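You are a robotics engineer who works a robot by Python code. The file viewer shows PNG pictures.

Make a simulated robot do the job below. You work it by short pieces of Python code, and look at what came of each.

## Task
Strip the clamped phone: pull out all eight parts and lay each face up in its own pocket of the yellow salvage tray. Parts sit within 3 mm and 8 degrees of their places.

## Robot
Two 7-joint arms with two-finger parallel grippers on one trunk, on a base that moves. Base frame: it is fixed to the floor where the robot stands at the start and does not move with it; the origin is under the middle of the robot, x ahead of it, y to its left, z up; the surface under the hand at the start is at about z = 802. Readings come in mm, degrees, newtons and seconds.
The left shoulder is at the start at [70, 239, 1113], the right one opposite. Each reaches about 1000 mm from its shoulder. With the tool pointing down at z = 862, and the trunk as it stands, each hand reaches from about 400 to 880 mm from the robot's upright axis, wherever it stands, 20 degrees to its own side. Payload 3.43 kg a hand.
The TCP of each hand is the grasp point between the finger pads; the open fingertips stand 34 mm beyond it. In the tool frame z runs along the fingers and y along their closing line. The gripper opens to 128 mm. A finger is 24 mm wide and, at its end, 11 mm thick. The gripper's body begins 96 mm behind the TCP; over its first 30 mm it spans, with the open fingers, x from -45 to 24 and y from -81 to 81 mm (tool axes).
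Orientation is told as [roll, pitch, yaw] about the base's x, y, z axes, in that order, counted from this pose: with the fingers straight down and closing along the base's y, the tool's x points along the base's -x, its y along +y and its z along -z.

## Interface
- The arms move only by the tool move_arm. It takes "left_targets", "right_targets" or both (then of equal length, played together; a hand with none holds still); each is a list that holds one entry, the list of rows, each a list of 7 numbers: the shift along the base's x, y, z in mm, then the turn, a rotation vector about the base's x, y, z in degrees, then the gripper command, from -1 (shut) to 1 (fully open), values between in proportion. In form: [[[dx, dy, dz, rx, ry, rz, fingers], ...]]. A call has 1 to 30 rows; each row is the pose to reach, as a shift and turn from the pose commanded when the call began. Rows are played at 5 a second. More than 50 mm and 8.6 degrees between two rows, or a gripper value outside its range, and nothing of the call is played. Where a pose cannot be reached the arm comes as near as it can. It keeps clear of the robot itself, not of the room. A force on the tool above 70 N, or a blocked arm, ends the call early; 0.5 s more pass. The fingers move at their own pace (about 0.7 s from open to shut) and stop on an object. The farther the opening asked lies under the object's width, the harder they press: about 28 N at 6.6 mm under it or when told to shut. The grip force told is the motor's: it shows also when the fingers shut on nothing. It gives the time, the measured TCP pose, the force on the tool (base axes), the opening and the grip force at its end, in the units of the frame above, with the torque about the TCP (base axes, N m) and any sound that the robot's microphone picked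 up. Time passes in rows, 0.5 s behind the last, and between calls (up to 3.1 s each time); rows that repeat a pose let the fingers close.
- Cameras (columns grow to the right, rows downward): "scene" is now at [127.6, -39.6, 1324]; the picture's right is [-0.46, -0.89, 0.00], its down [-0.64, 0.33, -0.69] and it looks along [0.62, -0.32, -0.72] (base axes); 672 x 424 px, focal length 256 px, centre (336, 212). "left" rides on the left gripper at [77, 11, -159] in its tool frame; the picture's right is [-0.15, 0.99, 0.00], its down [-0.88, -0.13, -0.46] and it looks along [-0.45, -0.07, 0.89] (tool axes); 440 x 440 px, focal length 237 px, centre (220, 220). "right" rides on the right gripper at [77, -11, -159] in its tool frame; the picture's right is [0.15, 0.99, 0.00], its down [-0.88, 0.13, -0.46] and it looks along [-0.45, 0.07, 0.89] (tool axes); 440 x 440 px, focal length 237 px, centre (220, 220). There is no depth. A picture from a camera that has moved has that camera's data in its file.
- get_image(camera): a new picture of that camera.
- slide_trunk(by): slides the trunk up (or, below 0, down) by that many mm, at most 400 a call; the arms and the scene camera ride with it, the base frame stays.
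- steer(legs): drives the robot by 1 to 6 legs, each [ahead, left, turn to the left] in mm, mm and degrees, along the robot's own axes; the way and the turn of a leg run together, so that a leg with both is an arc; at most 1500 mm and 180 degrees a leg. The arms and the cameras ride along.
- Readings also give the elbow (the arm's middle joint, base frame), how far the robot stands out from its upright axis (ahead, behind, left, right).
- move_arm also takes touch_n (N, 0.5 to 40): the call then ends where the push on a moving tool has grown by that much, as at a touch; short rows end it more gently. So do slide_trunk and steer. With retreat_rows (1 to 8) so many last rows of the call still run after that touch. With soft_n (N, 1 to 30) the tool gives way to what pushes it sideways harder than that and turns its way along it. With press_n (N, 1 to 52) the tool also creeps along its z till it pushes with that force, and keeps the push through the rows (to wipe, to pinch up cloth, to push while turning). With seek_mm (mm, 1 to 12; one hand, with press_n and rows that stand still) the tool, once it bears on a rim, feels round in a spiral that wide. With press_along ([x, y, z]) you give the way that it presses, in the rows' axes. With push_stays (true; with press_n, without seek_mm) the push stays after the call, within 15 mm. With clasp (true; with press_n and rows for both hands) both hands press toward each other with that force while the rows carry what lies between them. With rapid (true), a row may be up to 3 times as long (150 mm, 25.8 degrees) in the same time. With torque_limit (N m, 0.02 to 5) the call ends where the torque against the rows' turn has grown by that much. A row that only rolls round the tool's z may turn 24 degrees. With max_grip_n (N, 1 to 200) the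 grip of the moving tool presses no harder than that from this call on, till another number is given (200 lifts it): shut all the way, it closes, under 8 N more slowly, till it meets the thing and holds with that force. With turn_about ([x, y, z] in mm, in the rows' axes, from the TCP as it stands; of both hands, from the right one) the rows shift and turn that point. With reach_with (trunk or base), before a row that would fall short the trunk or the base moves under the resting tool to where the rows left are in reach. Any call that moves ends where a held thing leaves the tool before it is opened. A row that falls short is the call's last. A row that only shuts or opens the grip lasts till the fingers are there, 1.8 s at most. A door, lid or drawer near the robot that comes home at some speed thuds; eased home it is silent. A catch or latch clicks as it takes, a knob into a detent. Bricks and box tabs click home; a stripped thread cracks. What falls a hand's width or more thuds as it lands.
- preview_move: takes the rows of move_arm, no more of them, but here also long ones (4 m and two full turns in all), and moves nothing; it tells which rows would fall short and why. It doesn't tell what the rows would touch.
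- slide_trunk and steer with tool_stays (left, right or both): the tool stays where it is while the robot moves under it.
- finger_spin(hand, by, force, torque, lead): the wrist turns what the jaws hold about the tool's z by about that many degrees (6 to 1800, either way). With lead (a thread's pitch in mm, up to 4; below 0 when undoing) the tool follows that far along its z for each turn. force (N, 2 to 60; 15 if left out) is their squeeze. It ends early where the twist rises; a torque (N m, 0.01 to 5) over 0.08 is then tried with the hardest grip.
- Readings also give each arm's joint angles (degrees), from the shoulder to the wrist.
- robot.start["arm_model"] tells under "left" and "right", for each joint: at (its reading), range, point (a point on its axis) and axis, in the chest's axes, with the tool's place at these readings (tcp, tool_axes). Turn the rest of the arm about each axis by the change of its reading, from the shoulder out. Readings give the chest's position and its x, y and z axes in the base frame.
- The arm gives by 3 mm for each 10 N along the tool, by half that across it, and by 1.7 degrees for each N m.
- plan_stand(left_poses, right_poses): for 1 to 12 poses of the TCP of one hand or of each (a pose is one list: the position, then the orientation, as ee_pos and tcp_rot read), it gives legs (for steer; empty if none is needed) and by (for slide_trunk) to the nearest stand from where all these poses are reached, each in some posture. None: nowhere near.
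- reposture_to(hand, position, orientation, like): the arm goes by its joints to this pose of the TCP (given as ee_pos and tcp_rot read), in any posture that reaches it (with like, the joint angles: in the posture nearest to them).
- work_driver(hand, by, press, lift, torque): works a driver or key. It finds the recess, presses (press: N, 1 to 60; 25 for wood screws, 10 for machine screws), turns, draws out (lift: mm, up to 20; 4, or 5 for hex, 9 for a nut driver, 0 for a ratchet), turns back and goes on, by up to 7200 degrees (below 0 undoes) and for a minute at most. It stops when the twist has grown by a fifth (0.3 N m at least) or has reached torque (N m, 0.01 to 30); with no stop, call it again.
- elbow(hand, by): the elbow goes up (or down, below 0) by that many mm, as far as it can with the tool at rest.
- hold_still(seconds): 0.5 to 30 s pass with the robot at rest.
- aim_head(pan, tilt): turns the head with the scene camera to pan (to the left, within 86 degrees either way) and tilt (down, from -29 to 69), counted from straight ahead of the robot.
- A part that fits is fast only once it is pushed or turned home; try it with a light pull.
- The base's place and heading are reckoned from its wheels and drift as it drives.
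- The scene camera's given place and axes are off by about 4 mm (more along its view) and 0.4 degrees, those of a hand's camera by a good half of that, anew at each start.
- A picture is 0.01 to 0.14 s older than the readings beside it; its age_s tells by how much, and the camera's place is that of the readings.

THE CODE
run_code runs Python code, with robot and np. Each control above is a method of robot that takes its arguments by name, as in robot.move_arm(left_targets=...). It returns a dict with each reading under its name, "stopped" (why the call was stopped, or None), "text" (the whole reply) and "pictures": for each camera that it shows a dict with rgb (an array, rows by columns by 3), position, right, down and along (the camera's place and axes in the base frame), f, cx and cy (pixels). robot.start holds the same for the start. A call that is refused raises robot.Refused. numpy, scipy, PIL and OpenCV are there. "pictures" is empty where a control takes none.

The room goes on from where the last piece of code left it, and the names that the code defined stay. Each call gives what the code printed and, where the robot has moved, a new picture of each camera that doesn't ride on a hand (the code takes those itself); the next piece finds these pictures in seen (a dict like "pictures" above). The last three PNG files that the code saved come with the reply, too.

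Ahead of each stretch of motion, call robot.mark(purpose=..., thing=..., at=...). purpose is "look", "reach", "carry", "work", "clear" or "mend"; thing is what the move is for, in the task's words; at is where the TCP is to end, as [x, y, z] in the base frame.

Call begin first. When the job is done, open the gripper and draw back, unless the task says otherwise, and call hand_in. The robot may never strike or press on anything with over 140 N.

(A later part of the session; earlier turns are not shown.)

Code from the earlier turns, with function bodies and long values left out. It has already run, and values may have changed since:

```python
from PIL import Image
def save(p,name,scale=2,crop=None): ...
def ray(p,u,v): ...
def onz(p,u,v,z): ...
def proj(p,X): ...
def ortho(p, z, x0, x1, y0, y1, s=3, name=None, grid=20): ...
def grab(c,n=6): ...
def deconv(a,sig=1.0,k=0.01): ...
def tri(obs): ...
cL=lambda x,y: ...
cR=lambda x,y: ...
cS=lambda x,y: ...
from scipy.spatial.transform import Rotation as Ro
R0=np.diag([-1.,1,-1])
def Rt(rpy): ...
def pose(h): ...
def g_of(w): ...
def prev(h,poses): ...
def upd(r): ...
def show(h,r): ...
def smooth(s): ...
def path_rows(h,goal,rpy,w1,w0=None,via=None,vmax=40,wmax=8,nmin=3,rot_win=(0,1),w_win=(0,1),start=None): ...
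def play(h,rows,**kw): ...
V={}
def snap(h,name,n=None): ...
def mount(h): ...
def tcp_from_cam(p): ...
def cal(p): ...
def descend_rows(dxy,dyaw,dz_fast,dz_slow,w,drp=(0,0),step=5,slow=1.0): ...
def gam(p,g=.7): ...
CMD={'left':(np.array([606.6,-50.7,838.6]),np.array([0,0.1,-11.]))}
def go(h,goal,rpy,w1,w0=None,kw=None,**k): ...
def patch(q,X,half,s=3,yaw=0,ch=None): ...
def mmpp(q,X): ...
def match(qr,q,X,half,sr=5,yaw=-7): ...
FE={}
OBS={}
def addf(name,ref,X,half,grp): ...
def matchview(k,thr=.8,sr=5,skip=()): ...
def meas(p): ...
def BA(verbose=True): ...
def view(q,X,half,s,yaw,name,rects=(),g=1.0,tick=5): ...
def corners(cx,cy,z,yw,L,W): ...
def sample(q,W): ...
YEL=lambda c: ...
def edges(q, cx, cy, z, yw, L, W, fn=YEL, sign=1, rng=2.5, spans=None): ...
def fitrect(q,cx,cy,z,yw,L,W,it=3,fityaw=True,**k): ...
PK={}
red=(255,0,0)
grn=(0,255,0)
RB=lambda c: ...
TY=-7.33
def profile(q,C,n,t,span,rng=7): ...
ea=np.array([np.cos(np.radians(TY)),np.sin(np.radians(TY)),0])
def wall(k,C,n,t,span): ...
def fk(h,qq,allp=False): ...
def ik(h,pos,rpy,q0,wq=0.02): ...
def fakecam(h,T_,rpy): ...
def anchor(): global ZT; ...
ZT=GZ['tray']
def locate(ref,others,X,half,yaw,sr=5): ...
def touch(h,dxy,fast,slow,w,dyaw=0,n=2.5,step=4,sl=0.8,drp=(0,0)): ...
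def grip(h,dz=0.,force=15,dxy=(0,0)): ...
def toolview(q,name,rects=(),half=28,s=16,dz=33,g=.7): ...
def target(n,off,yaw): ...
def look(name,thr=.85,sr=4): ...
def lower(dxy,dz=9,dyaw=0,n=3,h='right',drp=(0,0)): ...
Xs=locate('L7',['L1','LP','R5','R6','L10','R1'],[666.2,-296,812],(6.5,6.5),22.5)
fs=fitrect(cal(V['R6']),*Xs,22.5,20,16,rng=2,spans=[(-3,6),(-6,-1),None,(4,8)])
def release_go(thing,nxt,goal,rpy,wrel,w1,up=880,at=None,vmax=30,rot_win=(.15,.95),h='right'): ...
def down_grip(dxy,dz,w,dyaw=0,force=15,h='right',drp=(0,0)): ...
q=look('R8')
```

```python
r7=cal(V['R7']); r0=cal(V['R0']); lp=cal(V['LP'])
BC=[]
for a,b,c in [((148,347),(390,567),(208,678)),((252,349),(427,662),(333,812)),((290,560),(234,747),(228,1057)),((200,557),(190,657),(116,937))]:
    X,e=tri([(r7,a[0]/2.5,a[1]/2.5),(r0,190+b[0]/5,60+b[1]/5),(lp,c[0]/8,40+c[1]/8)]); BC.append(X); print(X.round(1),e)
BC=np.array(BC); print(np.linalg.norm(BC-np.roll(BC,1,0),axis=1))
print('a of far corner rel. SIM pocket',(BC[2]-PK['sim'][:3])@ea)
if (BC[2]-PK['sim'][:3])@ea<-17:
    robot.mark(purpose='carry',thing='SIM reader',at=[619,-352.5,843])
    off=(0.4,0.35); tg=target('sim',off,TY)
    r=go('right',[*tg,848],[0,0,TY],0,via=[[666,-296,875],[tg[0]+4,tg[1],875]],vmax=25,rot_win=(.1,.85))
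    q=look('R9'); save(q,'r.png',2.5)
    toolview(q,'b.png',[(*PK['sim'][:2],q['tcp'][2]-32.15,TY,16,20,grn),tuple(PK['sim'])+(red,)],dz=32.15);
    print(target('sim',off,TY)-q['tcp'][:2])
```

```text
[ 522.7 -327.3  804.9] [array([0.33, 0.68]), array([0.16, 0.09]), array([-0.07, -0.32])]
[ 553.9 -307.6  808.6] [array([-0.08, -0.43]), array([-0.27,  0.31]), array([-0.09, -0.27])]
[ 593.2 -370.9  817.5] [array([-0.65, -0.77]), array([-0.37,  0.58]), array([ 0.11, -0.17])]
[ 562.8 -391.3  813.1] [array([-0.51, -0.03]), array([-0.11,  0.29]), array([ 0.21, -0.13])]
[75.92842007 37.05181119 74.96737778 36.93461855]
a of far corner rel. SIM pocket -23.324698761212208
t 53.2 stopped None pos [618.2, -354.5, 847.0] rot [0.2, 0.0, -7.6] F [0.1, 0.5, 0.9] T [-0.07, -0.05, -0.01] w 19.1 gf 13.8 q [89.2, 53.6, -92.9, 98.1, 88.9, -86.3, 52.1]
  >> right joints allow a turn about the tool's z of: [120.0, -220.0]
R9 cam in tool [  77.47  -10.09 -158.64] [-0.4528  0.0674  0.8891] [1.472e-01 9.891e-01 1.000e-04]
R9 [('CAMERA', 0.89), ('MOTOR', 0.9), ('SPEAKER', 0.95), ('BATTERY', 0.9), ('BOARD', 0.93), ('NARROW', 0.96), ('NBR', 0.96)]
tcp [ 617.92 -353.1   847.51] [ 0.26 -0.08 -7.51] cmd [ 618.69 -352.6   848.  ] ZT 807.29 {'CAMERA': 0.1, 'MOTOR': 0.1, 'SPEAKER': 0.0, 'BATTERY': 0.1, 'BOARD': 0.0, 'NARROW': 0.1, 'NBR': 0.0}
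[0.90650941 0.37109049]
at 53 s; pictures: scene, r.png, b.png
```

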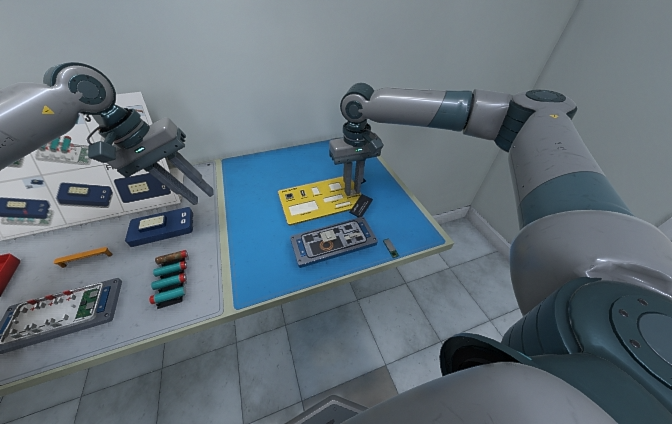

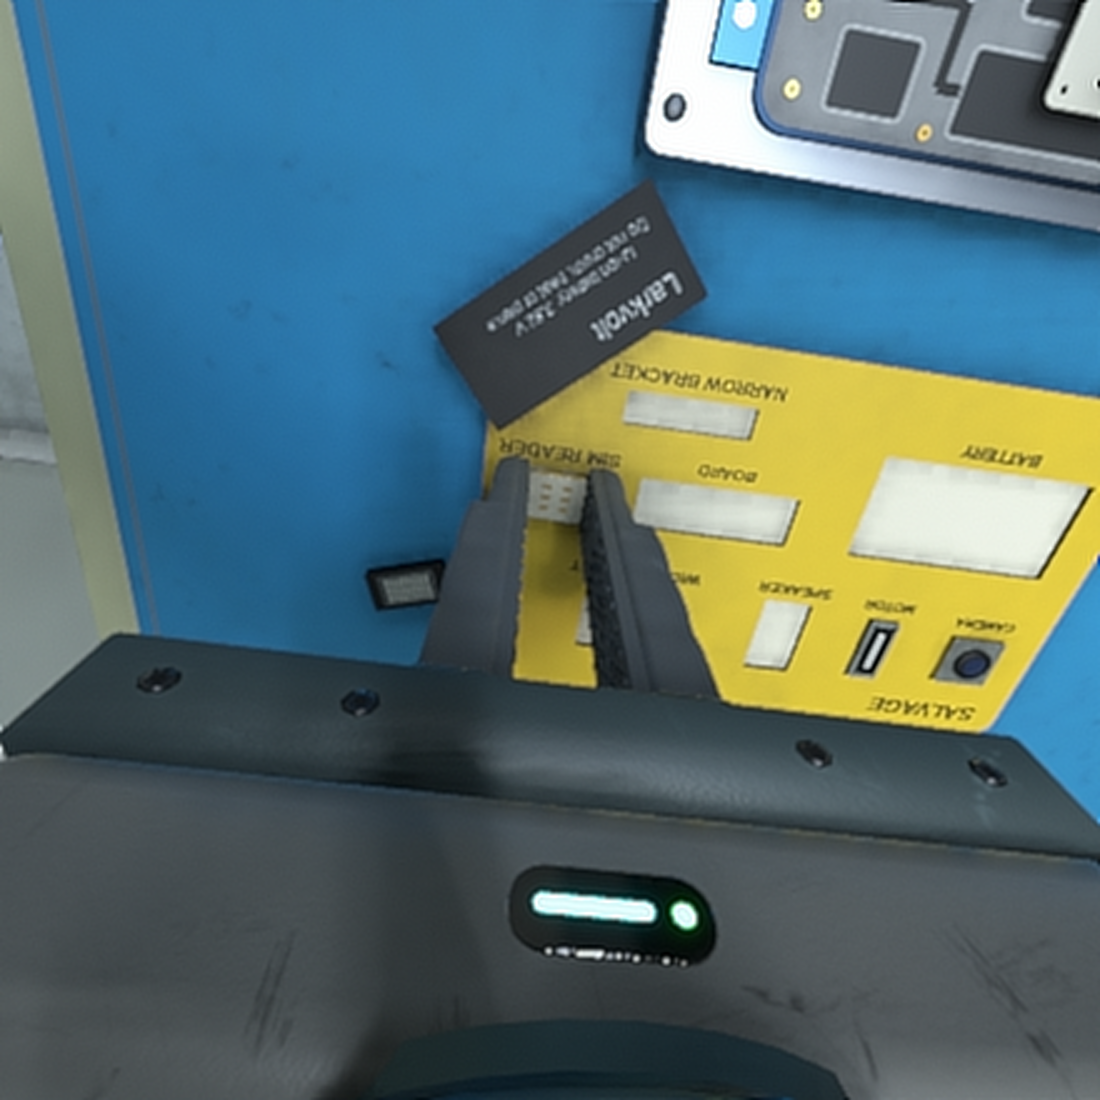

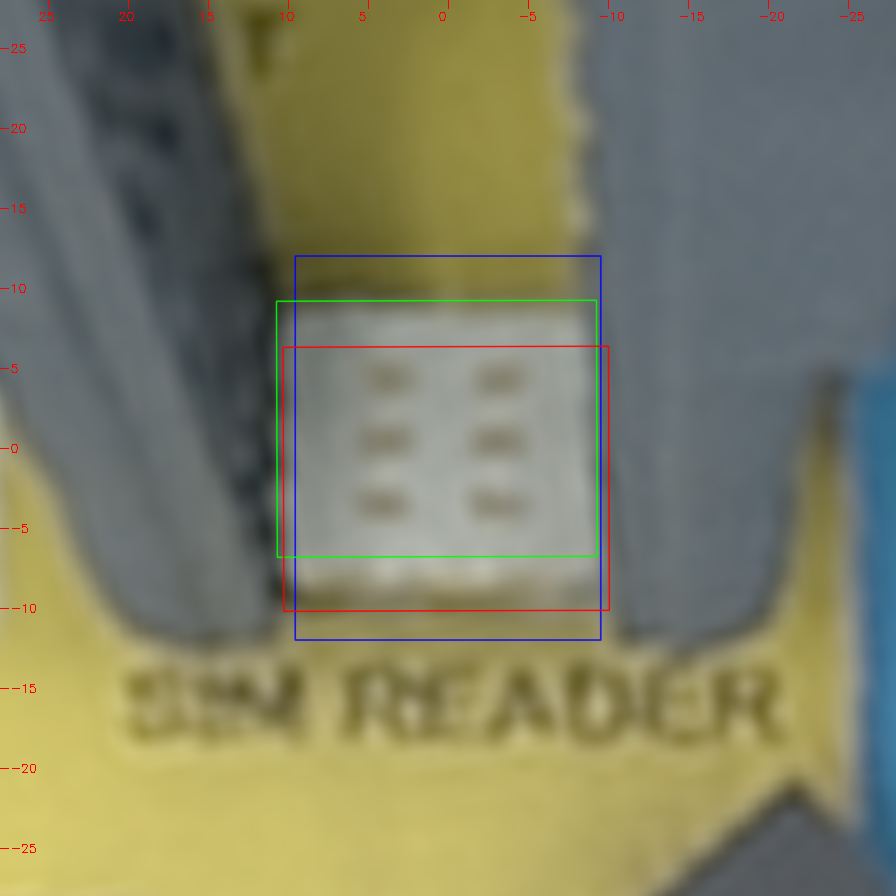

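```python
r=lower((0.65,0.05),dz=8)
q=look('R10')
toolview(q,'b.png',[(*PK['sim'][:2],q['tcp'][2]-32.15,TY,16,20,grn),tuple(PK['sim'])+(red,)],dz=32.15);
print(target('sim',off,TY)-q['tcp'][:2])
Xk=locate('R10',['R5','R6','LP','R0','R1','L0'],[660,-409,806],(9,5),-80)
LUM=lambda c:c.mean(-1)
fk_=fitrect(q,*Xk,-80,32,18,fn=lambda c:c[...,2],rng=3,spans=[None,(-7,0),(-12,12),(-12,12)]); print(fk_)
view(q,Xk,(26,26),16,-80,'a.png',[tuple(fk_)+(grn,)],g=.6);
view(cal(V['R5']),Xk,(26,26),16,-80,'c.png',[tuple(fk_)+(grn,)],g=.6);
```

```text
t 55.5 stopped stopped in row 9 (right hand): the force on the tool changed by as much as was asked; the commanded pose now lies on the row's line, as far along as the tool got pos [618.6, -353.7, 843.4] rot [0.2, 0.0, -7.6] F [-0.2, 0.7, 1.7] T [0.0, 0.03, -0.01] w 19.1 gf 12.9 q [88.7, 53.5, -92.8, 97.8, 88.6, -86.0, 51.9]
  >> right joints allow a turn about the tool's z of: [120.0, -220.0]
  >> stopped in row 9 (right hand): the force on the tool changed by as much as was asked; the commanded pose now lies on the row's line, as far along as the tool got
R10 cam in tool [  76.9   -11.32 -158.44] [-0.4507  0.0655  0.8902] [0.1463 0.9892 0.0014]
R10 [('CAMERA', 0.9), ('MOTOR', 0.9), ('SPEAKER', 0.95), ('BATTERY', 0.91), ('BOARD', 0.95), ('NARROW', 0.96), ('NBR', 0.96)]
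tcp [ 618.82 -353.66  843.48] [ 0.2  -0.02 -7.55] cmd [ 619.34 -352.55  843.4 ] ZT 807.22 {'CAMERA': 0.1, 'MOTOR': 0.0, 'SPEAKER': 0.1, 'BATTERY': 0.0, 'BOARD': 0.0, 'NARROW': 0.1, 'NBR': 0.0}
[0.004771  0.9144426]
[ 658.8  -407.21  805.23] [('LP', 0.88), ('R0', 0.94), ('R1', 0.94), ('L0', 0.93)] [2.4  0.24 0.68 0.52 0.1 ]
[ 660.45782648 -411.20312666  805.23378959  -80.18447164   28.3251296
   19.52995502]
at 55 s; pictures: scene, b.png, a.png, c.png
```

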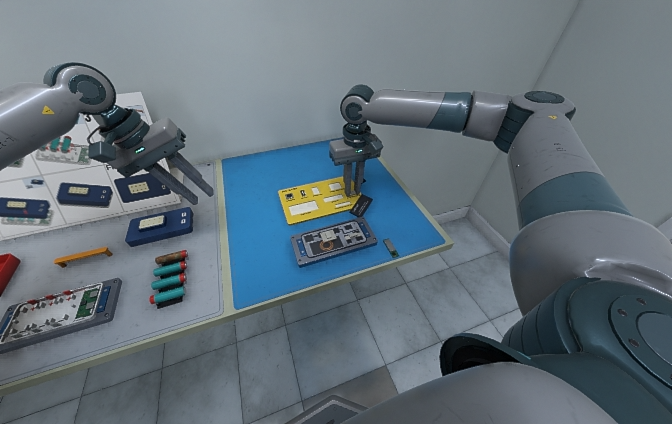

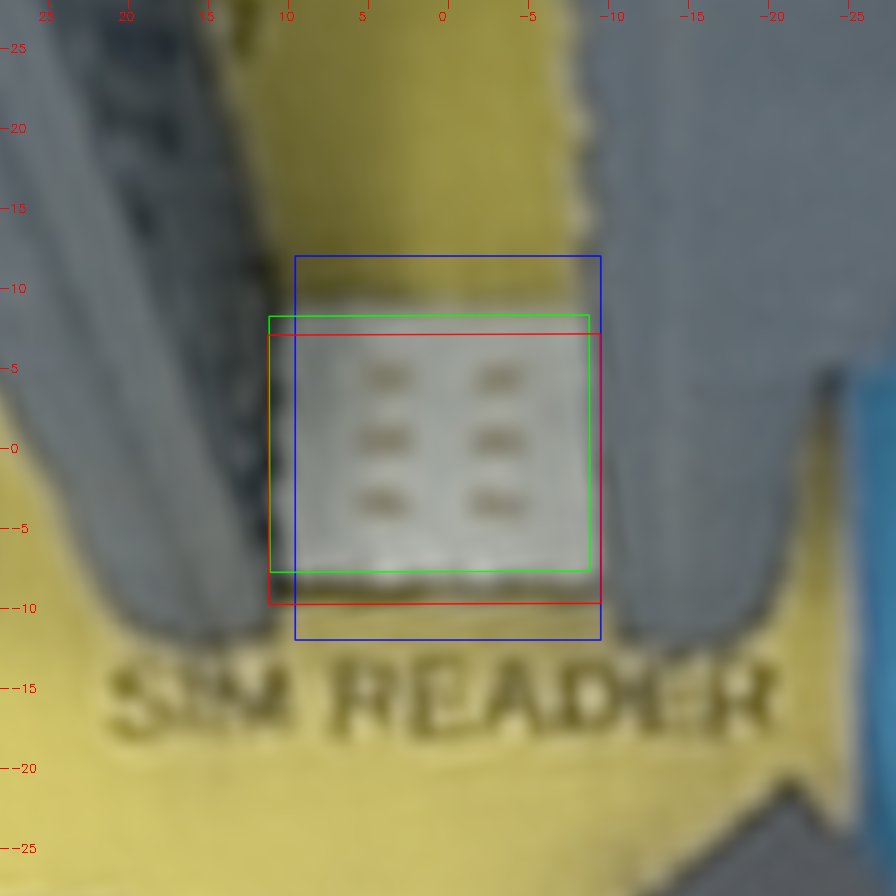

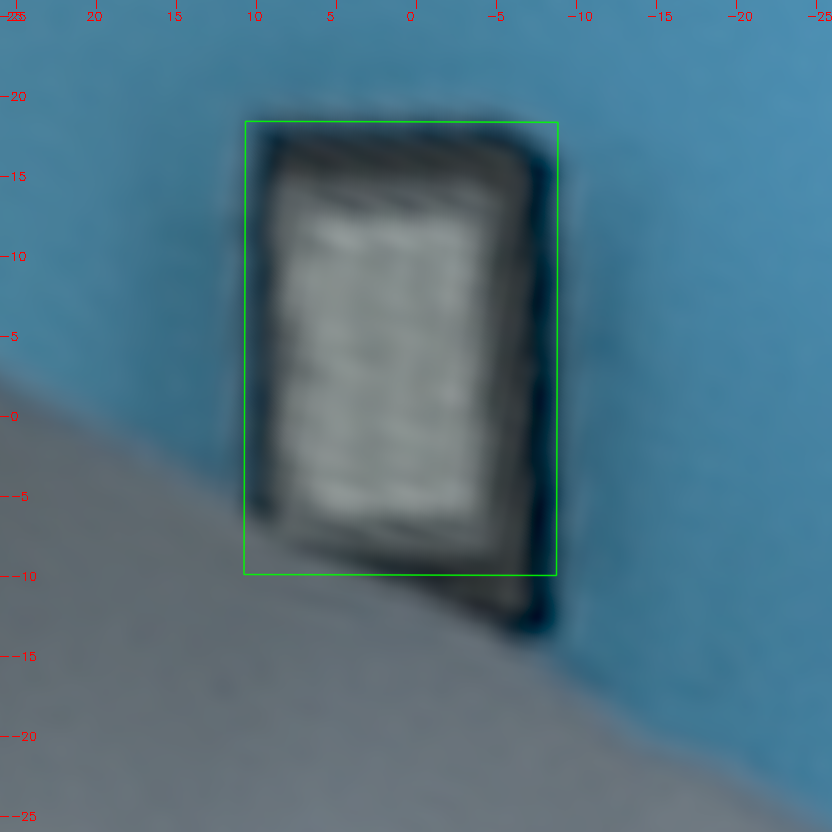

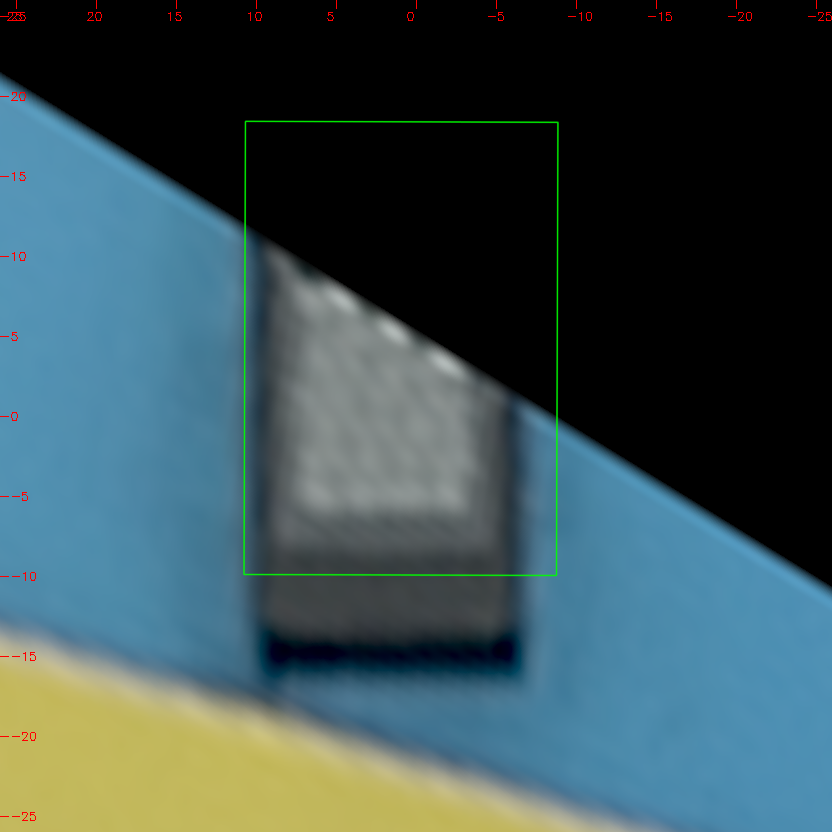

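```python
def nudge(d,up=0.6,dz=4,n=3,h='right'):
    d=[float(x) for x in d]
    rows=[[d[0]*.7,d[1]*.7,up,0,0,0,-1],[d[0],d[1],up,0,0,0,-1]]+[[d[0],d[1],float(z),0,0,0,-1] for z in np.arange(up-.8,-dz,-.8)]
    r=play(h,rows,touch_n=n); p,rp=CMD[h]
    CMD[h]=(np.array([p[0]+d[0],p[1]+d[1],r[h+'_ee_pos'][2]]),rp); return r
r=nudge((0,1.1))
q=look('R11')
toolview(q,'b.png',[(*PK['sim'][:2],q['tcp'][2]-32.15,TY,16,20,grn),tuple(PK['sim'])+(red,)],dz=32.15);
print(target('sim',off,TY)-q['tcp'][:2],[round(cal(V[k])['tcp'][2]-ZT,2) for k in('R3','R4','R6','R8','R10','R11')])
```

```text
t 57.3 stopped stopped in row 7 (right hand): the force on the tool changed by as much as was asked; the commanded pose now lies on the row's line, as far along as the tool got pos [619.7, -352.3, 843.7] rot [0.2, 0.0, -7.6] F [-0.6, -0.1, 1.1] T [-0.02, 0.02, -0.01] w 19.1 gf 13.8 q [88.6, 53.4, -92.7, 97.9, 88.6, -86.1, 52.1]
  >> right joints allow a turn about the tool's z of: [120.0, -220.0]
  >> stopped in row 7 (right hand): the force on the tool changed by as much as was asked; the commanded pose now lies on the row's line, as far along as the tool got
R11 cam in tool [  78.87  -10.17 -158.34] [-0.4515  0.0658  0.8898] [0.1468 0.9892 0.0015]
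R11 [('CAMERA', 0.89), ('MOTOR', 0.91), ('SPEAKER', 0.95), ('BATTERY', 0.91), ('BOARD', 0.94), ('NARROW', 0.96), ('NBR', 0.96)]
tcp [ 618.72 -352.15  843.43] [ 0.18 -0.04 -7.55] cmd [ 619.34 -351.45  843.7 ] ZT 807.27 {'CAMERA': 0.0, 'MOTOR': 0.0, 'SPEAKER': 0.0, 'BATTERY': 0.0, 'BOARD': 0.0, 'NARROW': 0.0, 'NBR': 0.0}
[ 0.07699825 -0.49818245] [np.float64(35.89), np.float64(35.63), np.float64(35.91), np.float64(36.64), np.float64(36.17), np.float64(36.16)]
at 57 s; pictures: scene, b.png
```

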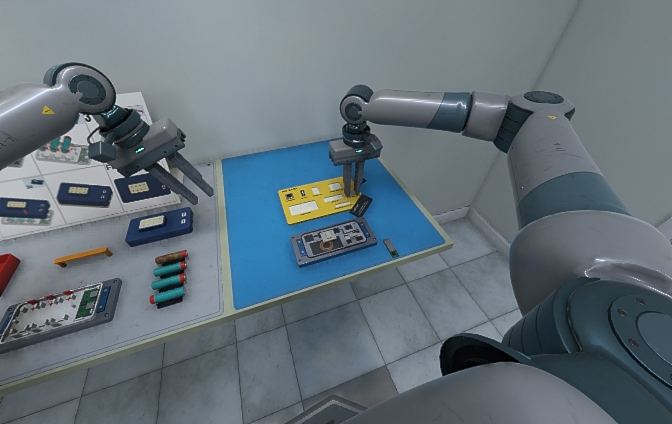

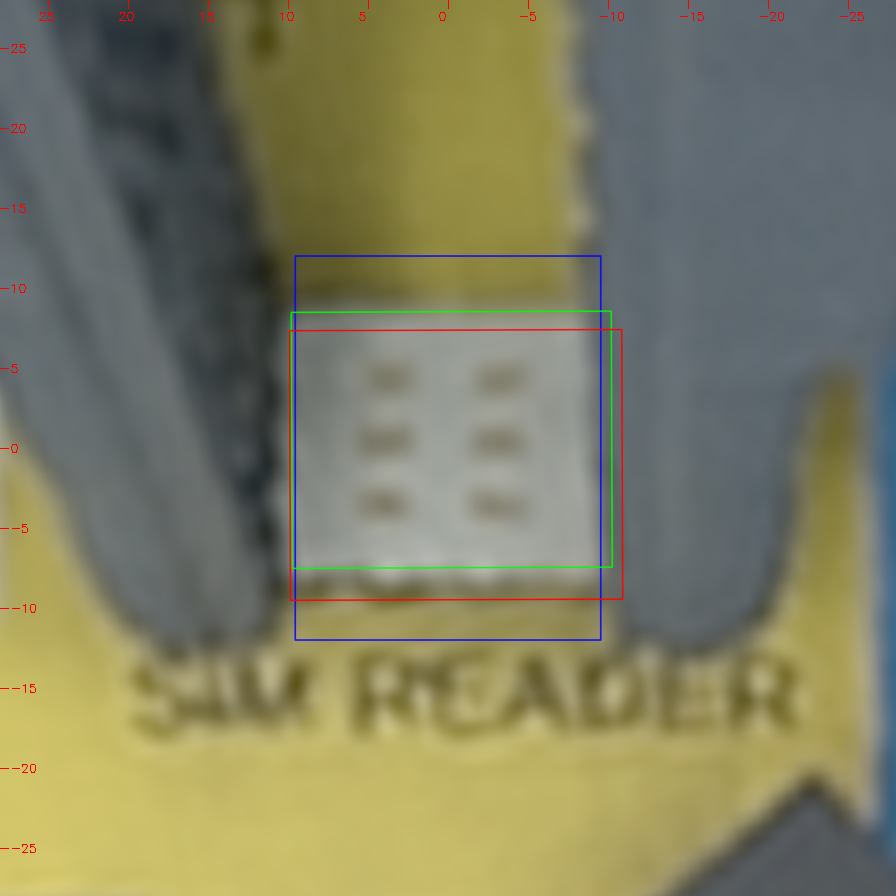

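```python
r=release_go('SIM reader','speaker',[661.3,-411.4,851],[0,0,-80],28,30,up=872,at=[661.3,-411.4,838])
q=look('R12'); save(q,'r.png',2.5)
Xk=locate('R12',['LP','R0','R1','L0','R9'],[660.9,-409.4,806],(7,7),-80)
toolview(q,'b.png',[(660.9,-409.4,Xk[2],-80,32,18,grn)],dz=q['tcp'][2]-Xk[2]);
pl=snap('left','LP2',12); matchview('LP2',sr=3,thr=.88); BA(0); anchor()
X=locate('R12',['LP2'],[*PK['sim'][:2],ZT+2],(6,6),TY); print('sim',X-PK['sim'][:3])
X=locate('R7',['LP2','R9','R8'],[*PK['motor'][:2],ZT+2],(10.5,4),TY); print('motor',X-PK['motor'][:3])
def seatview(n,ks,name,half=(20,20),s=12,dz=0,g=.7):
    ims=[view(cal(V[k]),PK[n][:3]+[0,0,dz],half,s,TY,None,[tuple(PK[n])+(red,)],g=g) for k in ks]
    Image.fromarray(np.hstack(ims)).save(name)
seatview('sim',['R12','LP2'],'a.png',s=15)
```

```text
t 58.1 stopped None pos [619.6, -352.6, 843.8] rot [0.1, 0.1, -7.1] F [-0.5, -0.2, 1.1] T [-0.03, 0.0, -0.02] w 28.0 gf 0.1 q [88.6, 53.4, -92.7, 97.8, 88.6, -86.1, 51.5]
  >> right joints allow a turn about the tool's z of: [120.0, -220.0]
t 62.1 stopped None pos [662.3, -412.6, 849.8] rot [-0.1, 0.0, -80.0] F [-0.4, 0.1, 0.2] T [-0.01, -0.02, -0.01] w 28.1 gf 0.1 q [88.1, 52.9, -90.6, 85.0, 88.9, -87.7, 112.0]
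  >> right joints allow a turn about the tool's z of: [60.0, -280.0]
R12 cam in tool [  78.02  -13.13 -160.08] [-0.4506  0.0666  0.8902] [1.463e-01 9.892e-01 1.000e-04]
R12 [('WBR', 0.94), ('SIM', 0.97), ('tc2', 0.98)]
tcp [ 660.99 -411.7   850.39] [ -0.1   -0.   -79.97] cmd [ 661.3 -411.4  851. ] ZT 807.21 {'WBR': 0.0, 'SIM': 0.1, 'tc2': 0.1}
[ 660.98 -409.87  805.75] [('LP', 0.89), ('R0', 0.93), ('R1', 0.87), ('L0', 0.9), ('R9', 0.93)] [0.4  0.38 0.44 0.55 0.21 2.04]
LP2 cam in tool [  77.09    9.77 -159.62] [-0.4502 -0.0638  0.8907] [-0.1451  0.9895 -0.0024]
LP2 [('CAMERA', 0.91), ('MOTOR', 0.95), ('SPEAKER', 0.94), ('WBR', 0.92), ('BATTERY', 0.9), ('BOARD', 0.95), ('SIM', 0.95), ('NARROW', 0.95), ('NBR', 0.95), ('tc1', 0.9), ('tc2', 0.92), ('bLN', 0.97), ('bLF', 0.95), ('g1', 0.97), ('g2', 0.94), ('g5', 0.95), ('g6', 0.94), ('g7', 0.96)]
[ 618.98 -352.51  808.63] [('LP2', 0.75)] [0.25 0.11]
sim [-0.23795343 -0.06498695  1.36164882]
[ 686.12 -220.33  809.46] [('LP2', 0.88), ('R9', 0.96), ('R8', 0.99)] [0.19 0.19 0.09 0.15]
motor [-0.21469814 -0.01728906  2.18346337]
at 62 s; pictures: scene, r.png, b.png, a.png
```

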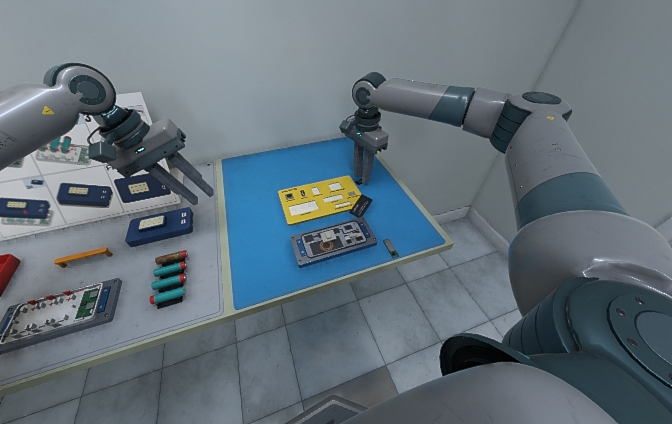

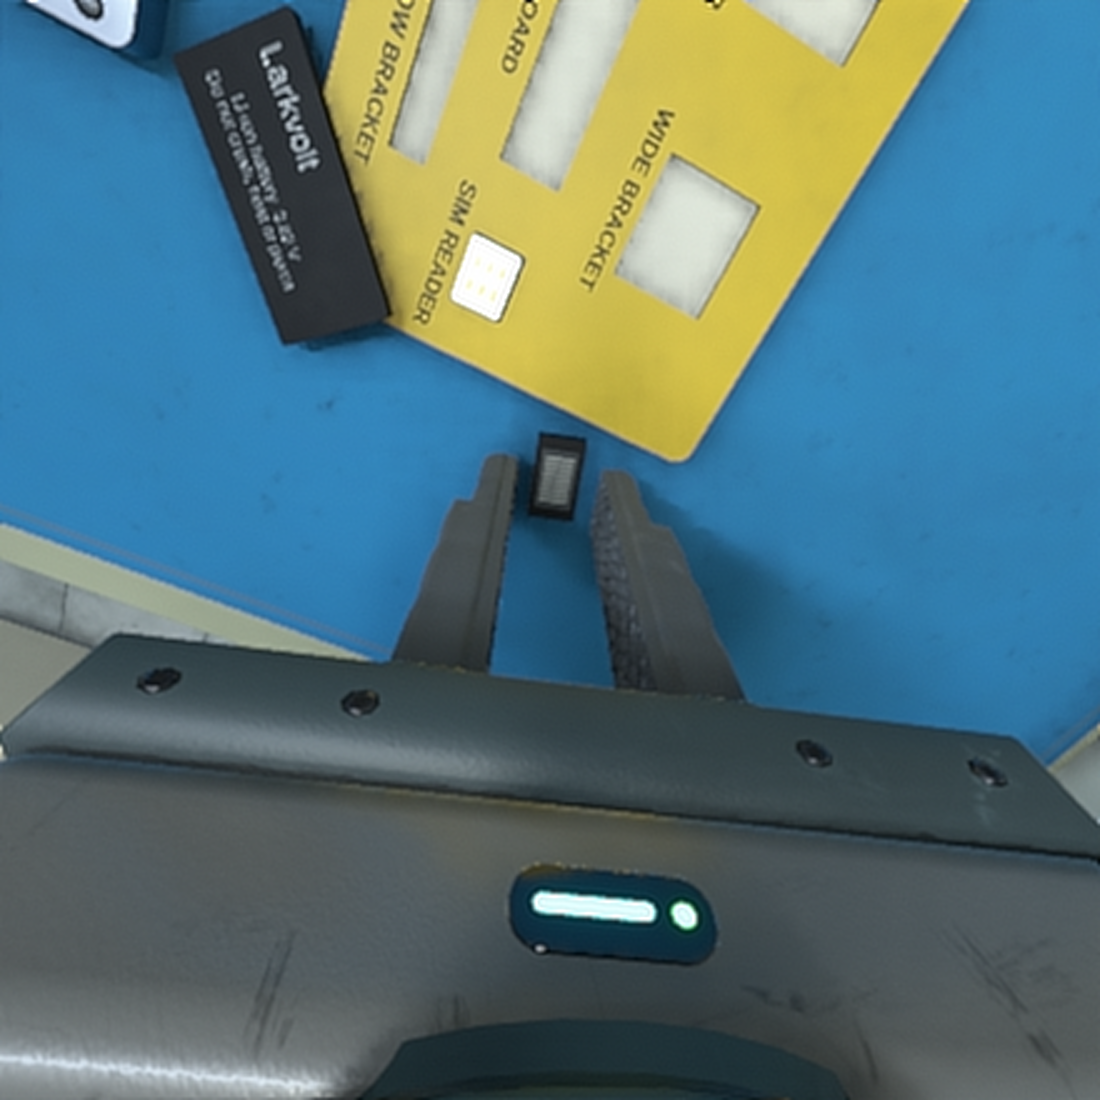

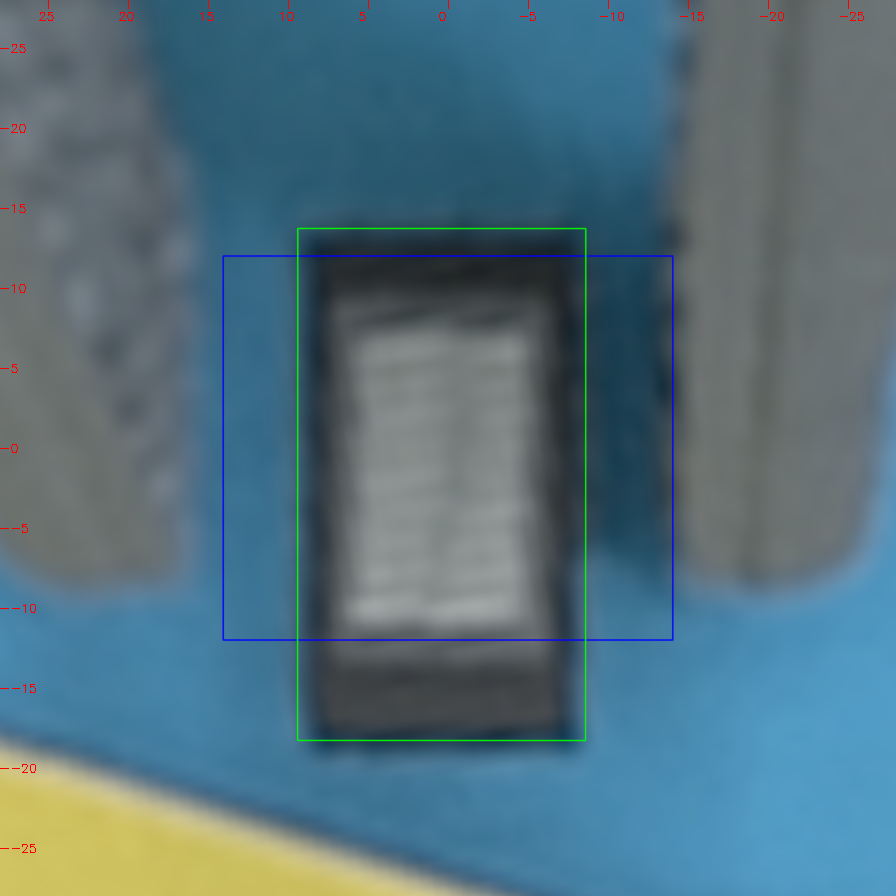

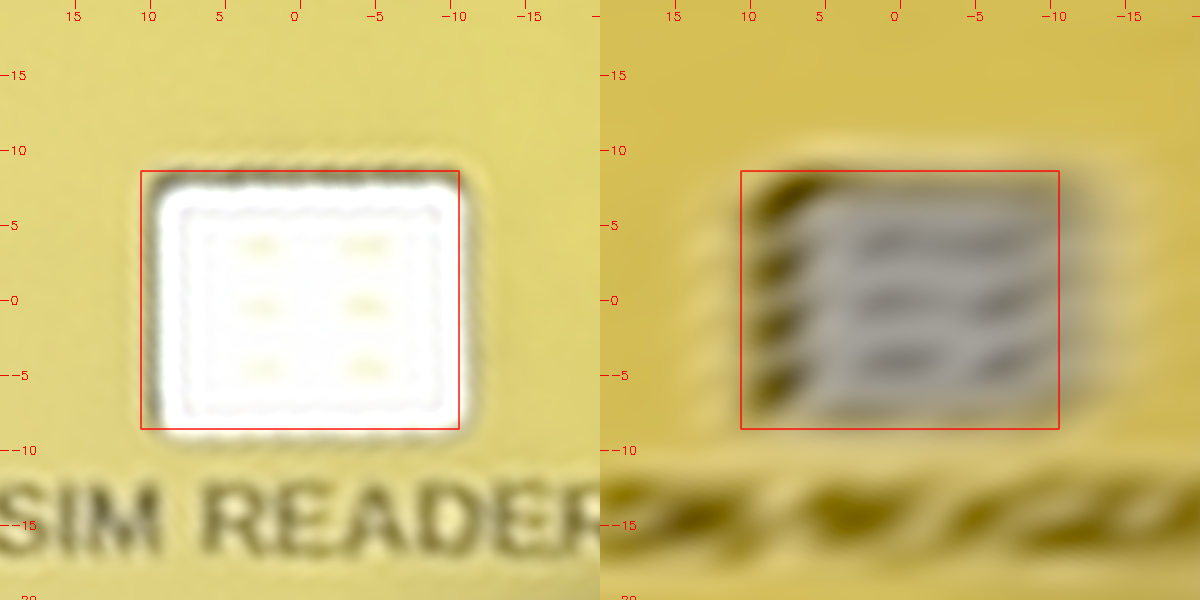

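```python
r=down_grip((0,0),-12.1,28)
q=look('R13')
dzk=q['tcp'][2]-Xk[2]; print(dzk)
toolview(q,'b.png',[(660.9,-409.4,Xk[2],-80,32,18,grn)],dz=dzk);
```

```text
t 65.2 stopped None pos [660.0, -409.8, 837.0] rot [-0.1, 0.2, -80.0] F [-0.2, 0.4, -0.3] T [-0.01, 0.02, -0.02] w 17.0 gf 13.7 q [88.4, 52.8, -92.6, 84.9, 89.5, -86.0, 112.1]
  >> left_mean force: [-0.12, 0.1, 0.0]
  >> right_mean force: [-0.03, -0.04, -0.04]
  >> right joints allow a turn about the tool's z of: [60.0, -280.0]
R13 cam in tool [  77.04  -11.88 -160.81] [-0.4508  0.0654  0.8902] [0.1464 0.9892 0.0015]
R13 [('WBR', 0.95), ('SIM', 0.96), ('tc2', 0.98)]
tcp [ 660.   -410.02  837.83] [ -0.14   0.18 -79.97] cmd [ 661.3 -411.4  838.9] ZT 807.28 {'WBR': 0.0, 'SIM': 0.0, 'tc2': 0.0}
32.07973843675143
at 65 s; pictures: scene, b.png
```

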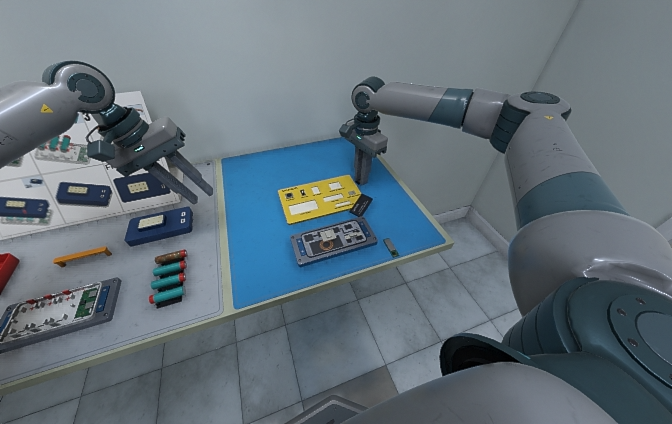

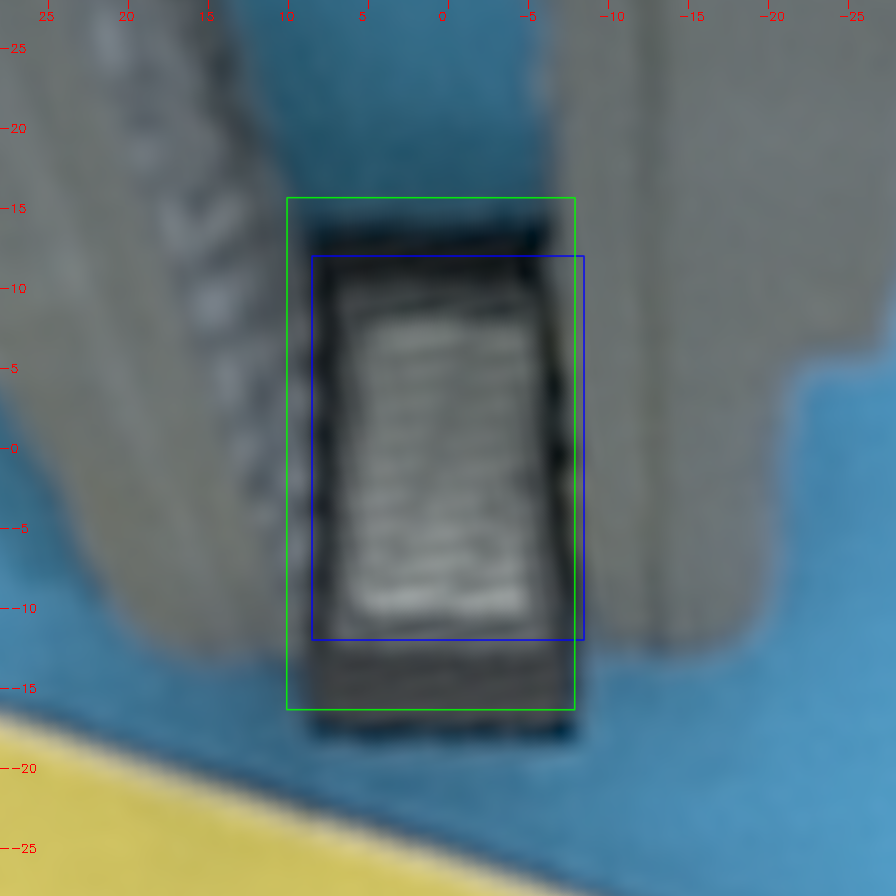

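```python
def addpix(n,ref,u,v,half): addf(n,ref,onz(cal(V[ref]),u/2.5,v/2.5,ZT),half,'tray')
addpix('WIDE','R12',655,137,(4,9)); addpix('READER','R5',105,222,(4,13)); addpix('SALV','R7',895,258,(5,13)); addpix('VAGE','R7',838,330,(5,12))
for k in ['L4','L7','L10','LP2','R1','R2','R5','R7','R9','R12','R13']:
    for n in ['WIDE','READER','SALV','VAGE']:
        f=FE[n]
        if f['ref']==k: continue
        m=match(cal(V[f['ref']]),cal(V[k]),f['X'],f['half'],3)
        if m and m[1]>.9: OBS[n,k]=m[0]; print(n,k,round(m[1],2),end='; ')
robot.mark(purpose='carry',thing='speaker',at=[682,-260.3,843])
off=(-1.05,0.35); tg=target('speaker',off,TY)+[0.8,0.2]
r=go('right',[*tg,849],[0,0,TY],0,via=[[661,-411,885],[tg[0],tg[1],880]],vmax=30,rot_win=(.15,.9))
q=look('R14'); save(q,'r.png',2.5)
toolview(q,'b.png',[(*PK['speaker'][:2],q['tcp'][2]-dzk,TY,32,18,grn),tuple(PK['speaker'])+(red,)],dz=dzk);
print(target('speaker',off,TY)-q['tcp'][:2])
```

```text
VAGE L10 0.95; WIDE LP2 0.93; SALV R1 0.93; SALV R2 0.96; VAGE R2 0.9; READER R7 0.96; READER R9 0.93; SALV R9 0.94; READER R12 0.96; WIDE R13 1.0; READER R13 0.96; t 68.8 stopped None pos [680.6, -259.1, 848.0] rot [0.1, 0.1, -7.4] F [0.7, 0.0, -0.2] T [-0.01, 0.01, -0.02] w 17.0 gf 13.8 q [88.9, 39.0, -91.9, 86.2, 89.3, -86.9, 54.7]
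  >> right joints allow a turn about the tool's z of: [110.0, -220.0]
R14 cam in tool [  77.49  -12.37 -159.89] [-0.4496  0.0693  0.8905] [ 0.1445  0.9895 -0.0041]
R14 [('CAMERA', 0.9), ('MOTOR', 0.87), ('SPEAKER', 0.91), ('WBR', 0.94), ('BATTERY', 0.94), ('BOARD', 0.96), ('SIM', 0.97), ('NARROW', 0.96), ('NBR', 0.96), ('tc1', 0.99), ('tc2', 0.99), ('WIDE', 0.93), ('READER', 0.93), ('SALV', 0.96)]
tcp [ 680.72 -258.8   848.47] [ 0.27  0.1  -7.49] cmd [ 682.98 -260.14  849.  ] ZT 807.23 {'CAMERA': 0.1, 'MOTOR': 0.1, 'SPEAKER': 0.1, 'WBR': 0.1, 'BATTERY': 0.0, 'BOARD': 0.0, 'SIM': 0.0, 'NARROW': 0.0, 'NBR': 0.1, 'tc1': 0.2, 'tc2': 0.2, 'WIDE': 0.1, 'READER': 0.1, 'SALV': 0.1}
[ 1.49495824 -1.5932531 ]
at 69 s; pictures: scene, r.png, b.png
```

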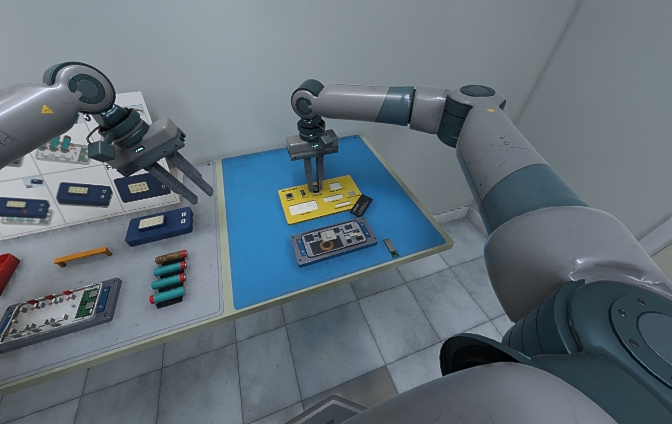

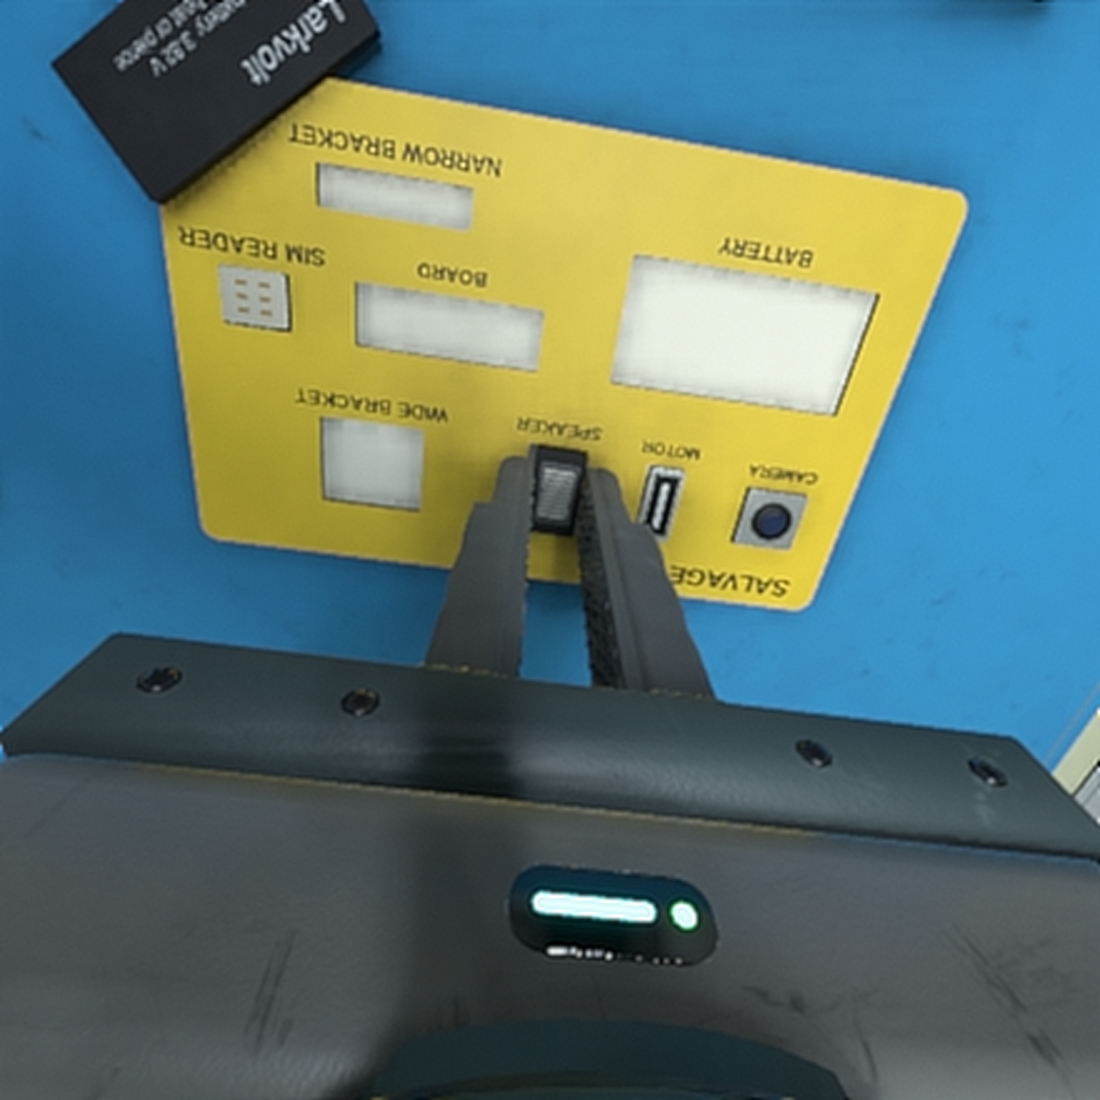

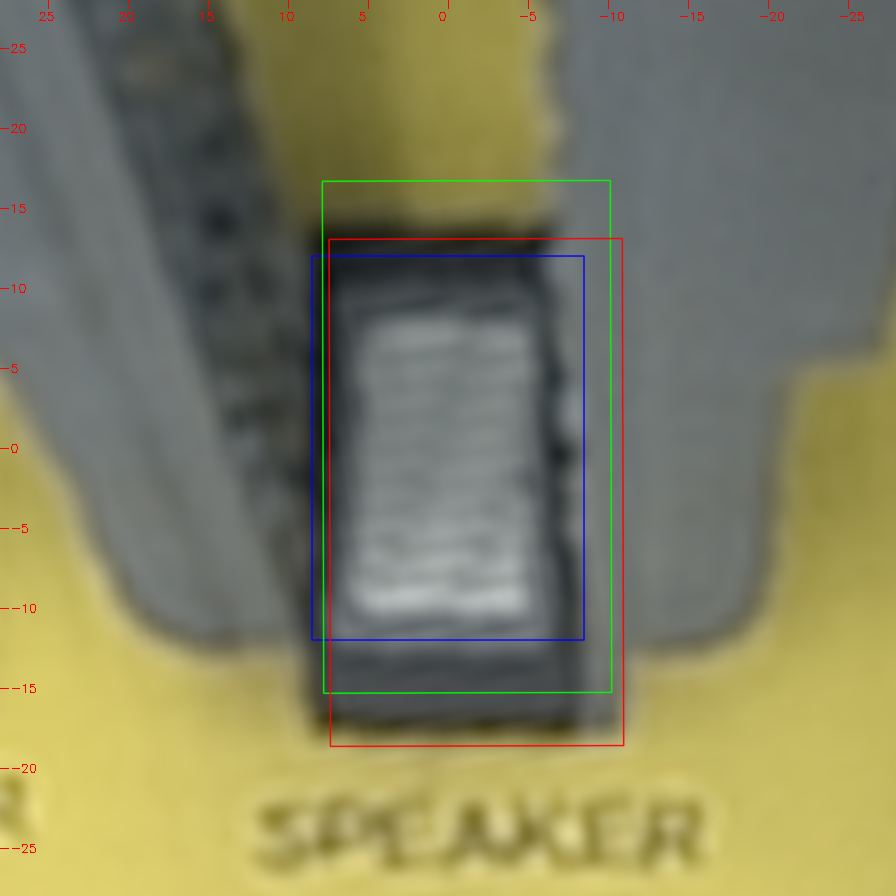

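```python
r=lower((1.3,-1.3),dz=9)
q=look('R15')
toolview(q,'b.png',[(*PK['speaker'][:2],q['tcp'][2]-dzk,TY,32,18,grn),tuple(PK['speaker'])+(red,)],dz=dzk);
print(target('speaker',off,TY)-q['tcp'][:2],q['tcp'][2]-ZT)
# battery pose from several views
obsB=[[('R9',651,179),('R7',148,347),('R12',174,55)],[('R9',706,294),('R7',252,349),('R12',289,6)],[('R9',499,429),('R12',388,316),('R14',152,198)],[('R9',432,328),('R7',200,557),('R12',282,342),('R14',50,62)]]
BC=[]
for o in obsB:
    X,e=tri([(cal(V[k]),u/2.5,v/2.5) for k,u,v in o]); BC.append(X); print(X.round(1),np.linalg.norm(e,axis=1).round(1))
BC=np.array(BC); print(np.linalg.norm(BC-np.roll(BC,1,0),axis=1))
save(gam(V['R9'],.5),'a.png',8,(160,50,300,185))
save(gam(V['R12'],.5),'c.png',8,(50,0,180,150))
```

```text
t 71.4 stopped stopped in row 11 (right hand): the force on the tool changed by as much as was asked; the commanded pose now lies on the row's line, as far along as the tool got pos [684.3, -259.3, 843.8] rot [0.1, 0.1, -7.5] F [-0.5, 0.0, 0.1] T [-0.03, -0.01, 0.0] w 17.0 gf 13.6 q [88.4, 38.9, -91.9, 85.4, 89.0, -86.6, 54.2]
  >> right joints allow a turn about the tool's z of: [120.0, -220.0]
  >> stopped in row 11 (right hand): the force on the tool changed by as much as was asked; the commanded pose now lies on the row's line, as far along as the tool got
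R15 cam in tool [  77.93  -12.06 -158.89] [-0.4517  0.0697  0.8894] [ 0.1434  0.9897 -0.0047]
R15 [('CAMERA', 0.89), ('MOTOR', 0.9), ('SPEAKER', 0.92), ('WBR', 0.93), ('BATTERY', 0.95), ('BOARD', 0.96), ('SIM', 0.96), ('NARROW', 0.96), ('NBR', 0.96), ('tc1', 0.99), ('tc2', 0.99), ('WIDE', 0.91), ('READER', 0.93), ('SALV', 0.97), ('VAGE', 0.89)]
tcp [ 683.26 -260.27  843.3 ] [ 0.25  0.06 -7.55] cmd [ 684.28 -261.44  843.8 ] ZT 807.3 {'CAMERA': 0.0, 'MOTOR': 0.0, 'SPEAKER': 0.0, 'WBR': 0.1, 'BATTERY': 0.0, 'BOARD': 0.0, 'SIM': 0.0, 'NARROW': 0.1, 'NBR': 0.0, 'tc1': 0.1, 'tc2': 0.2, 'WIDE': 0.1, 'READER': 0.0, 'SALV': 0.0, 'VAGE': 0.0}
[-1.09097902 -0.03318896] 36.0076544366425
[ 522.3 -326.7  804.9] [0.3 0.3 0.1]
[ 553.  -307.4  808.9] [1.  1.8 1.6]
[ 593.3 -371.7  817.4] [0.3 0.7 1. ]
[ 562.9 -391.2  813.5] [0.6 0.8 0.8 1.5]
[76.7041754  36.47907263 76.33979227 36.324745  ]
at 71 s; pictures: scene, b.png, a.png, c.png
```

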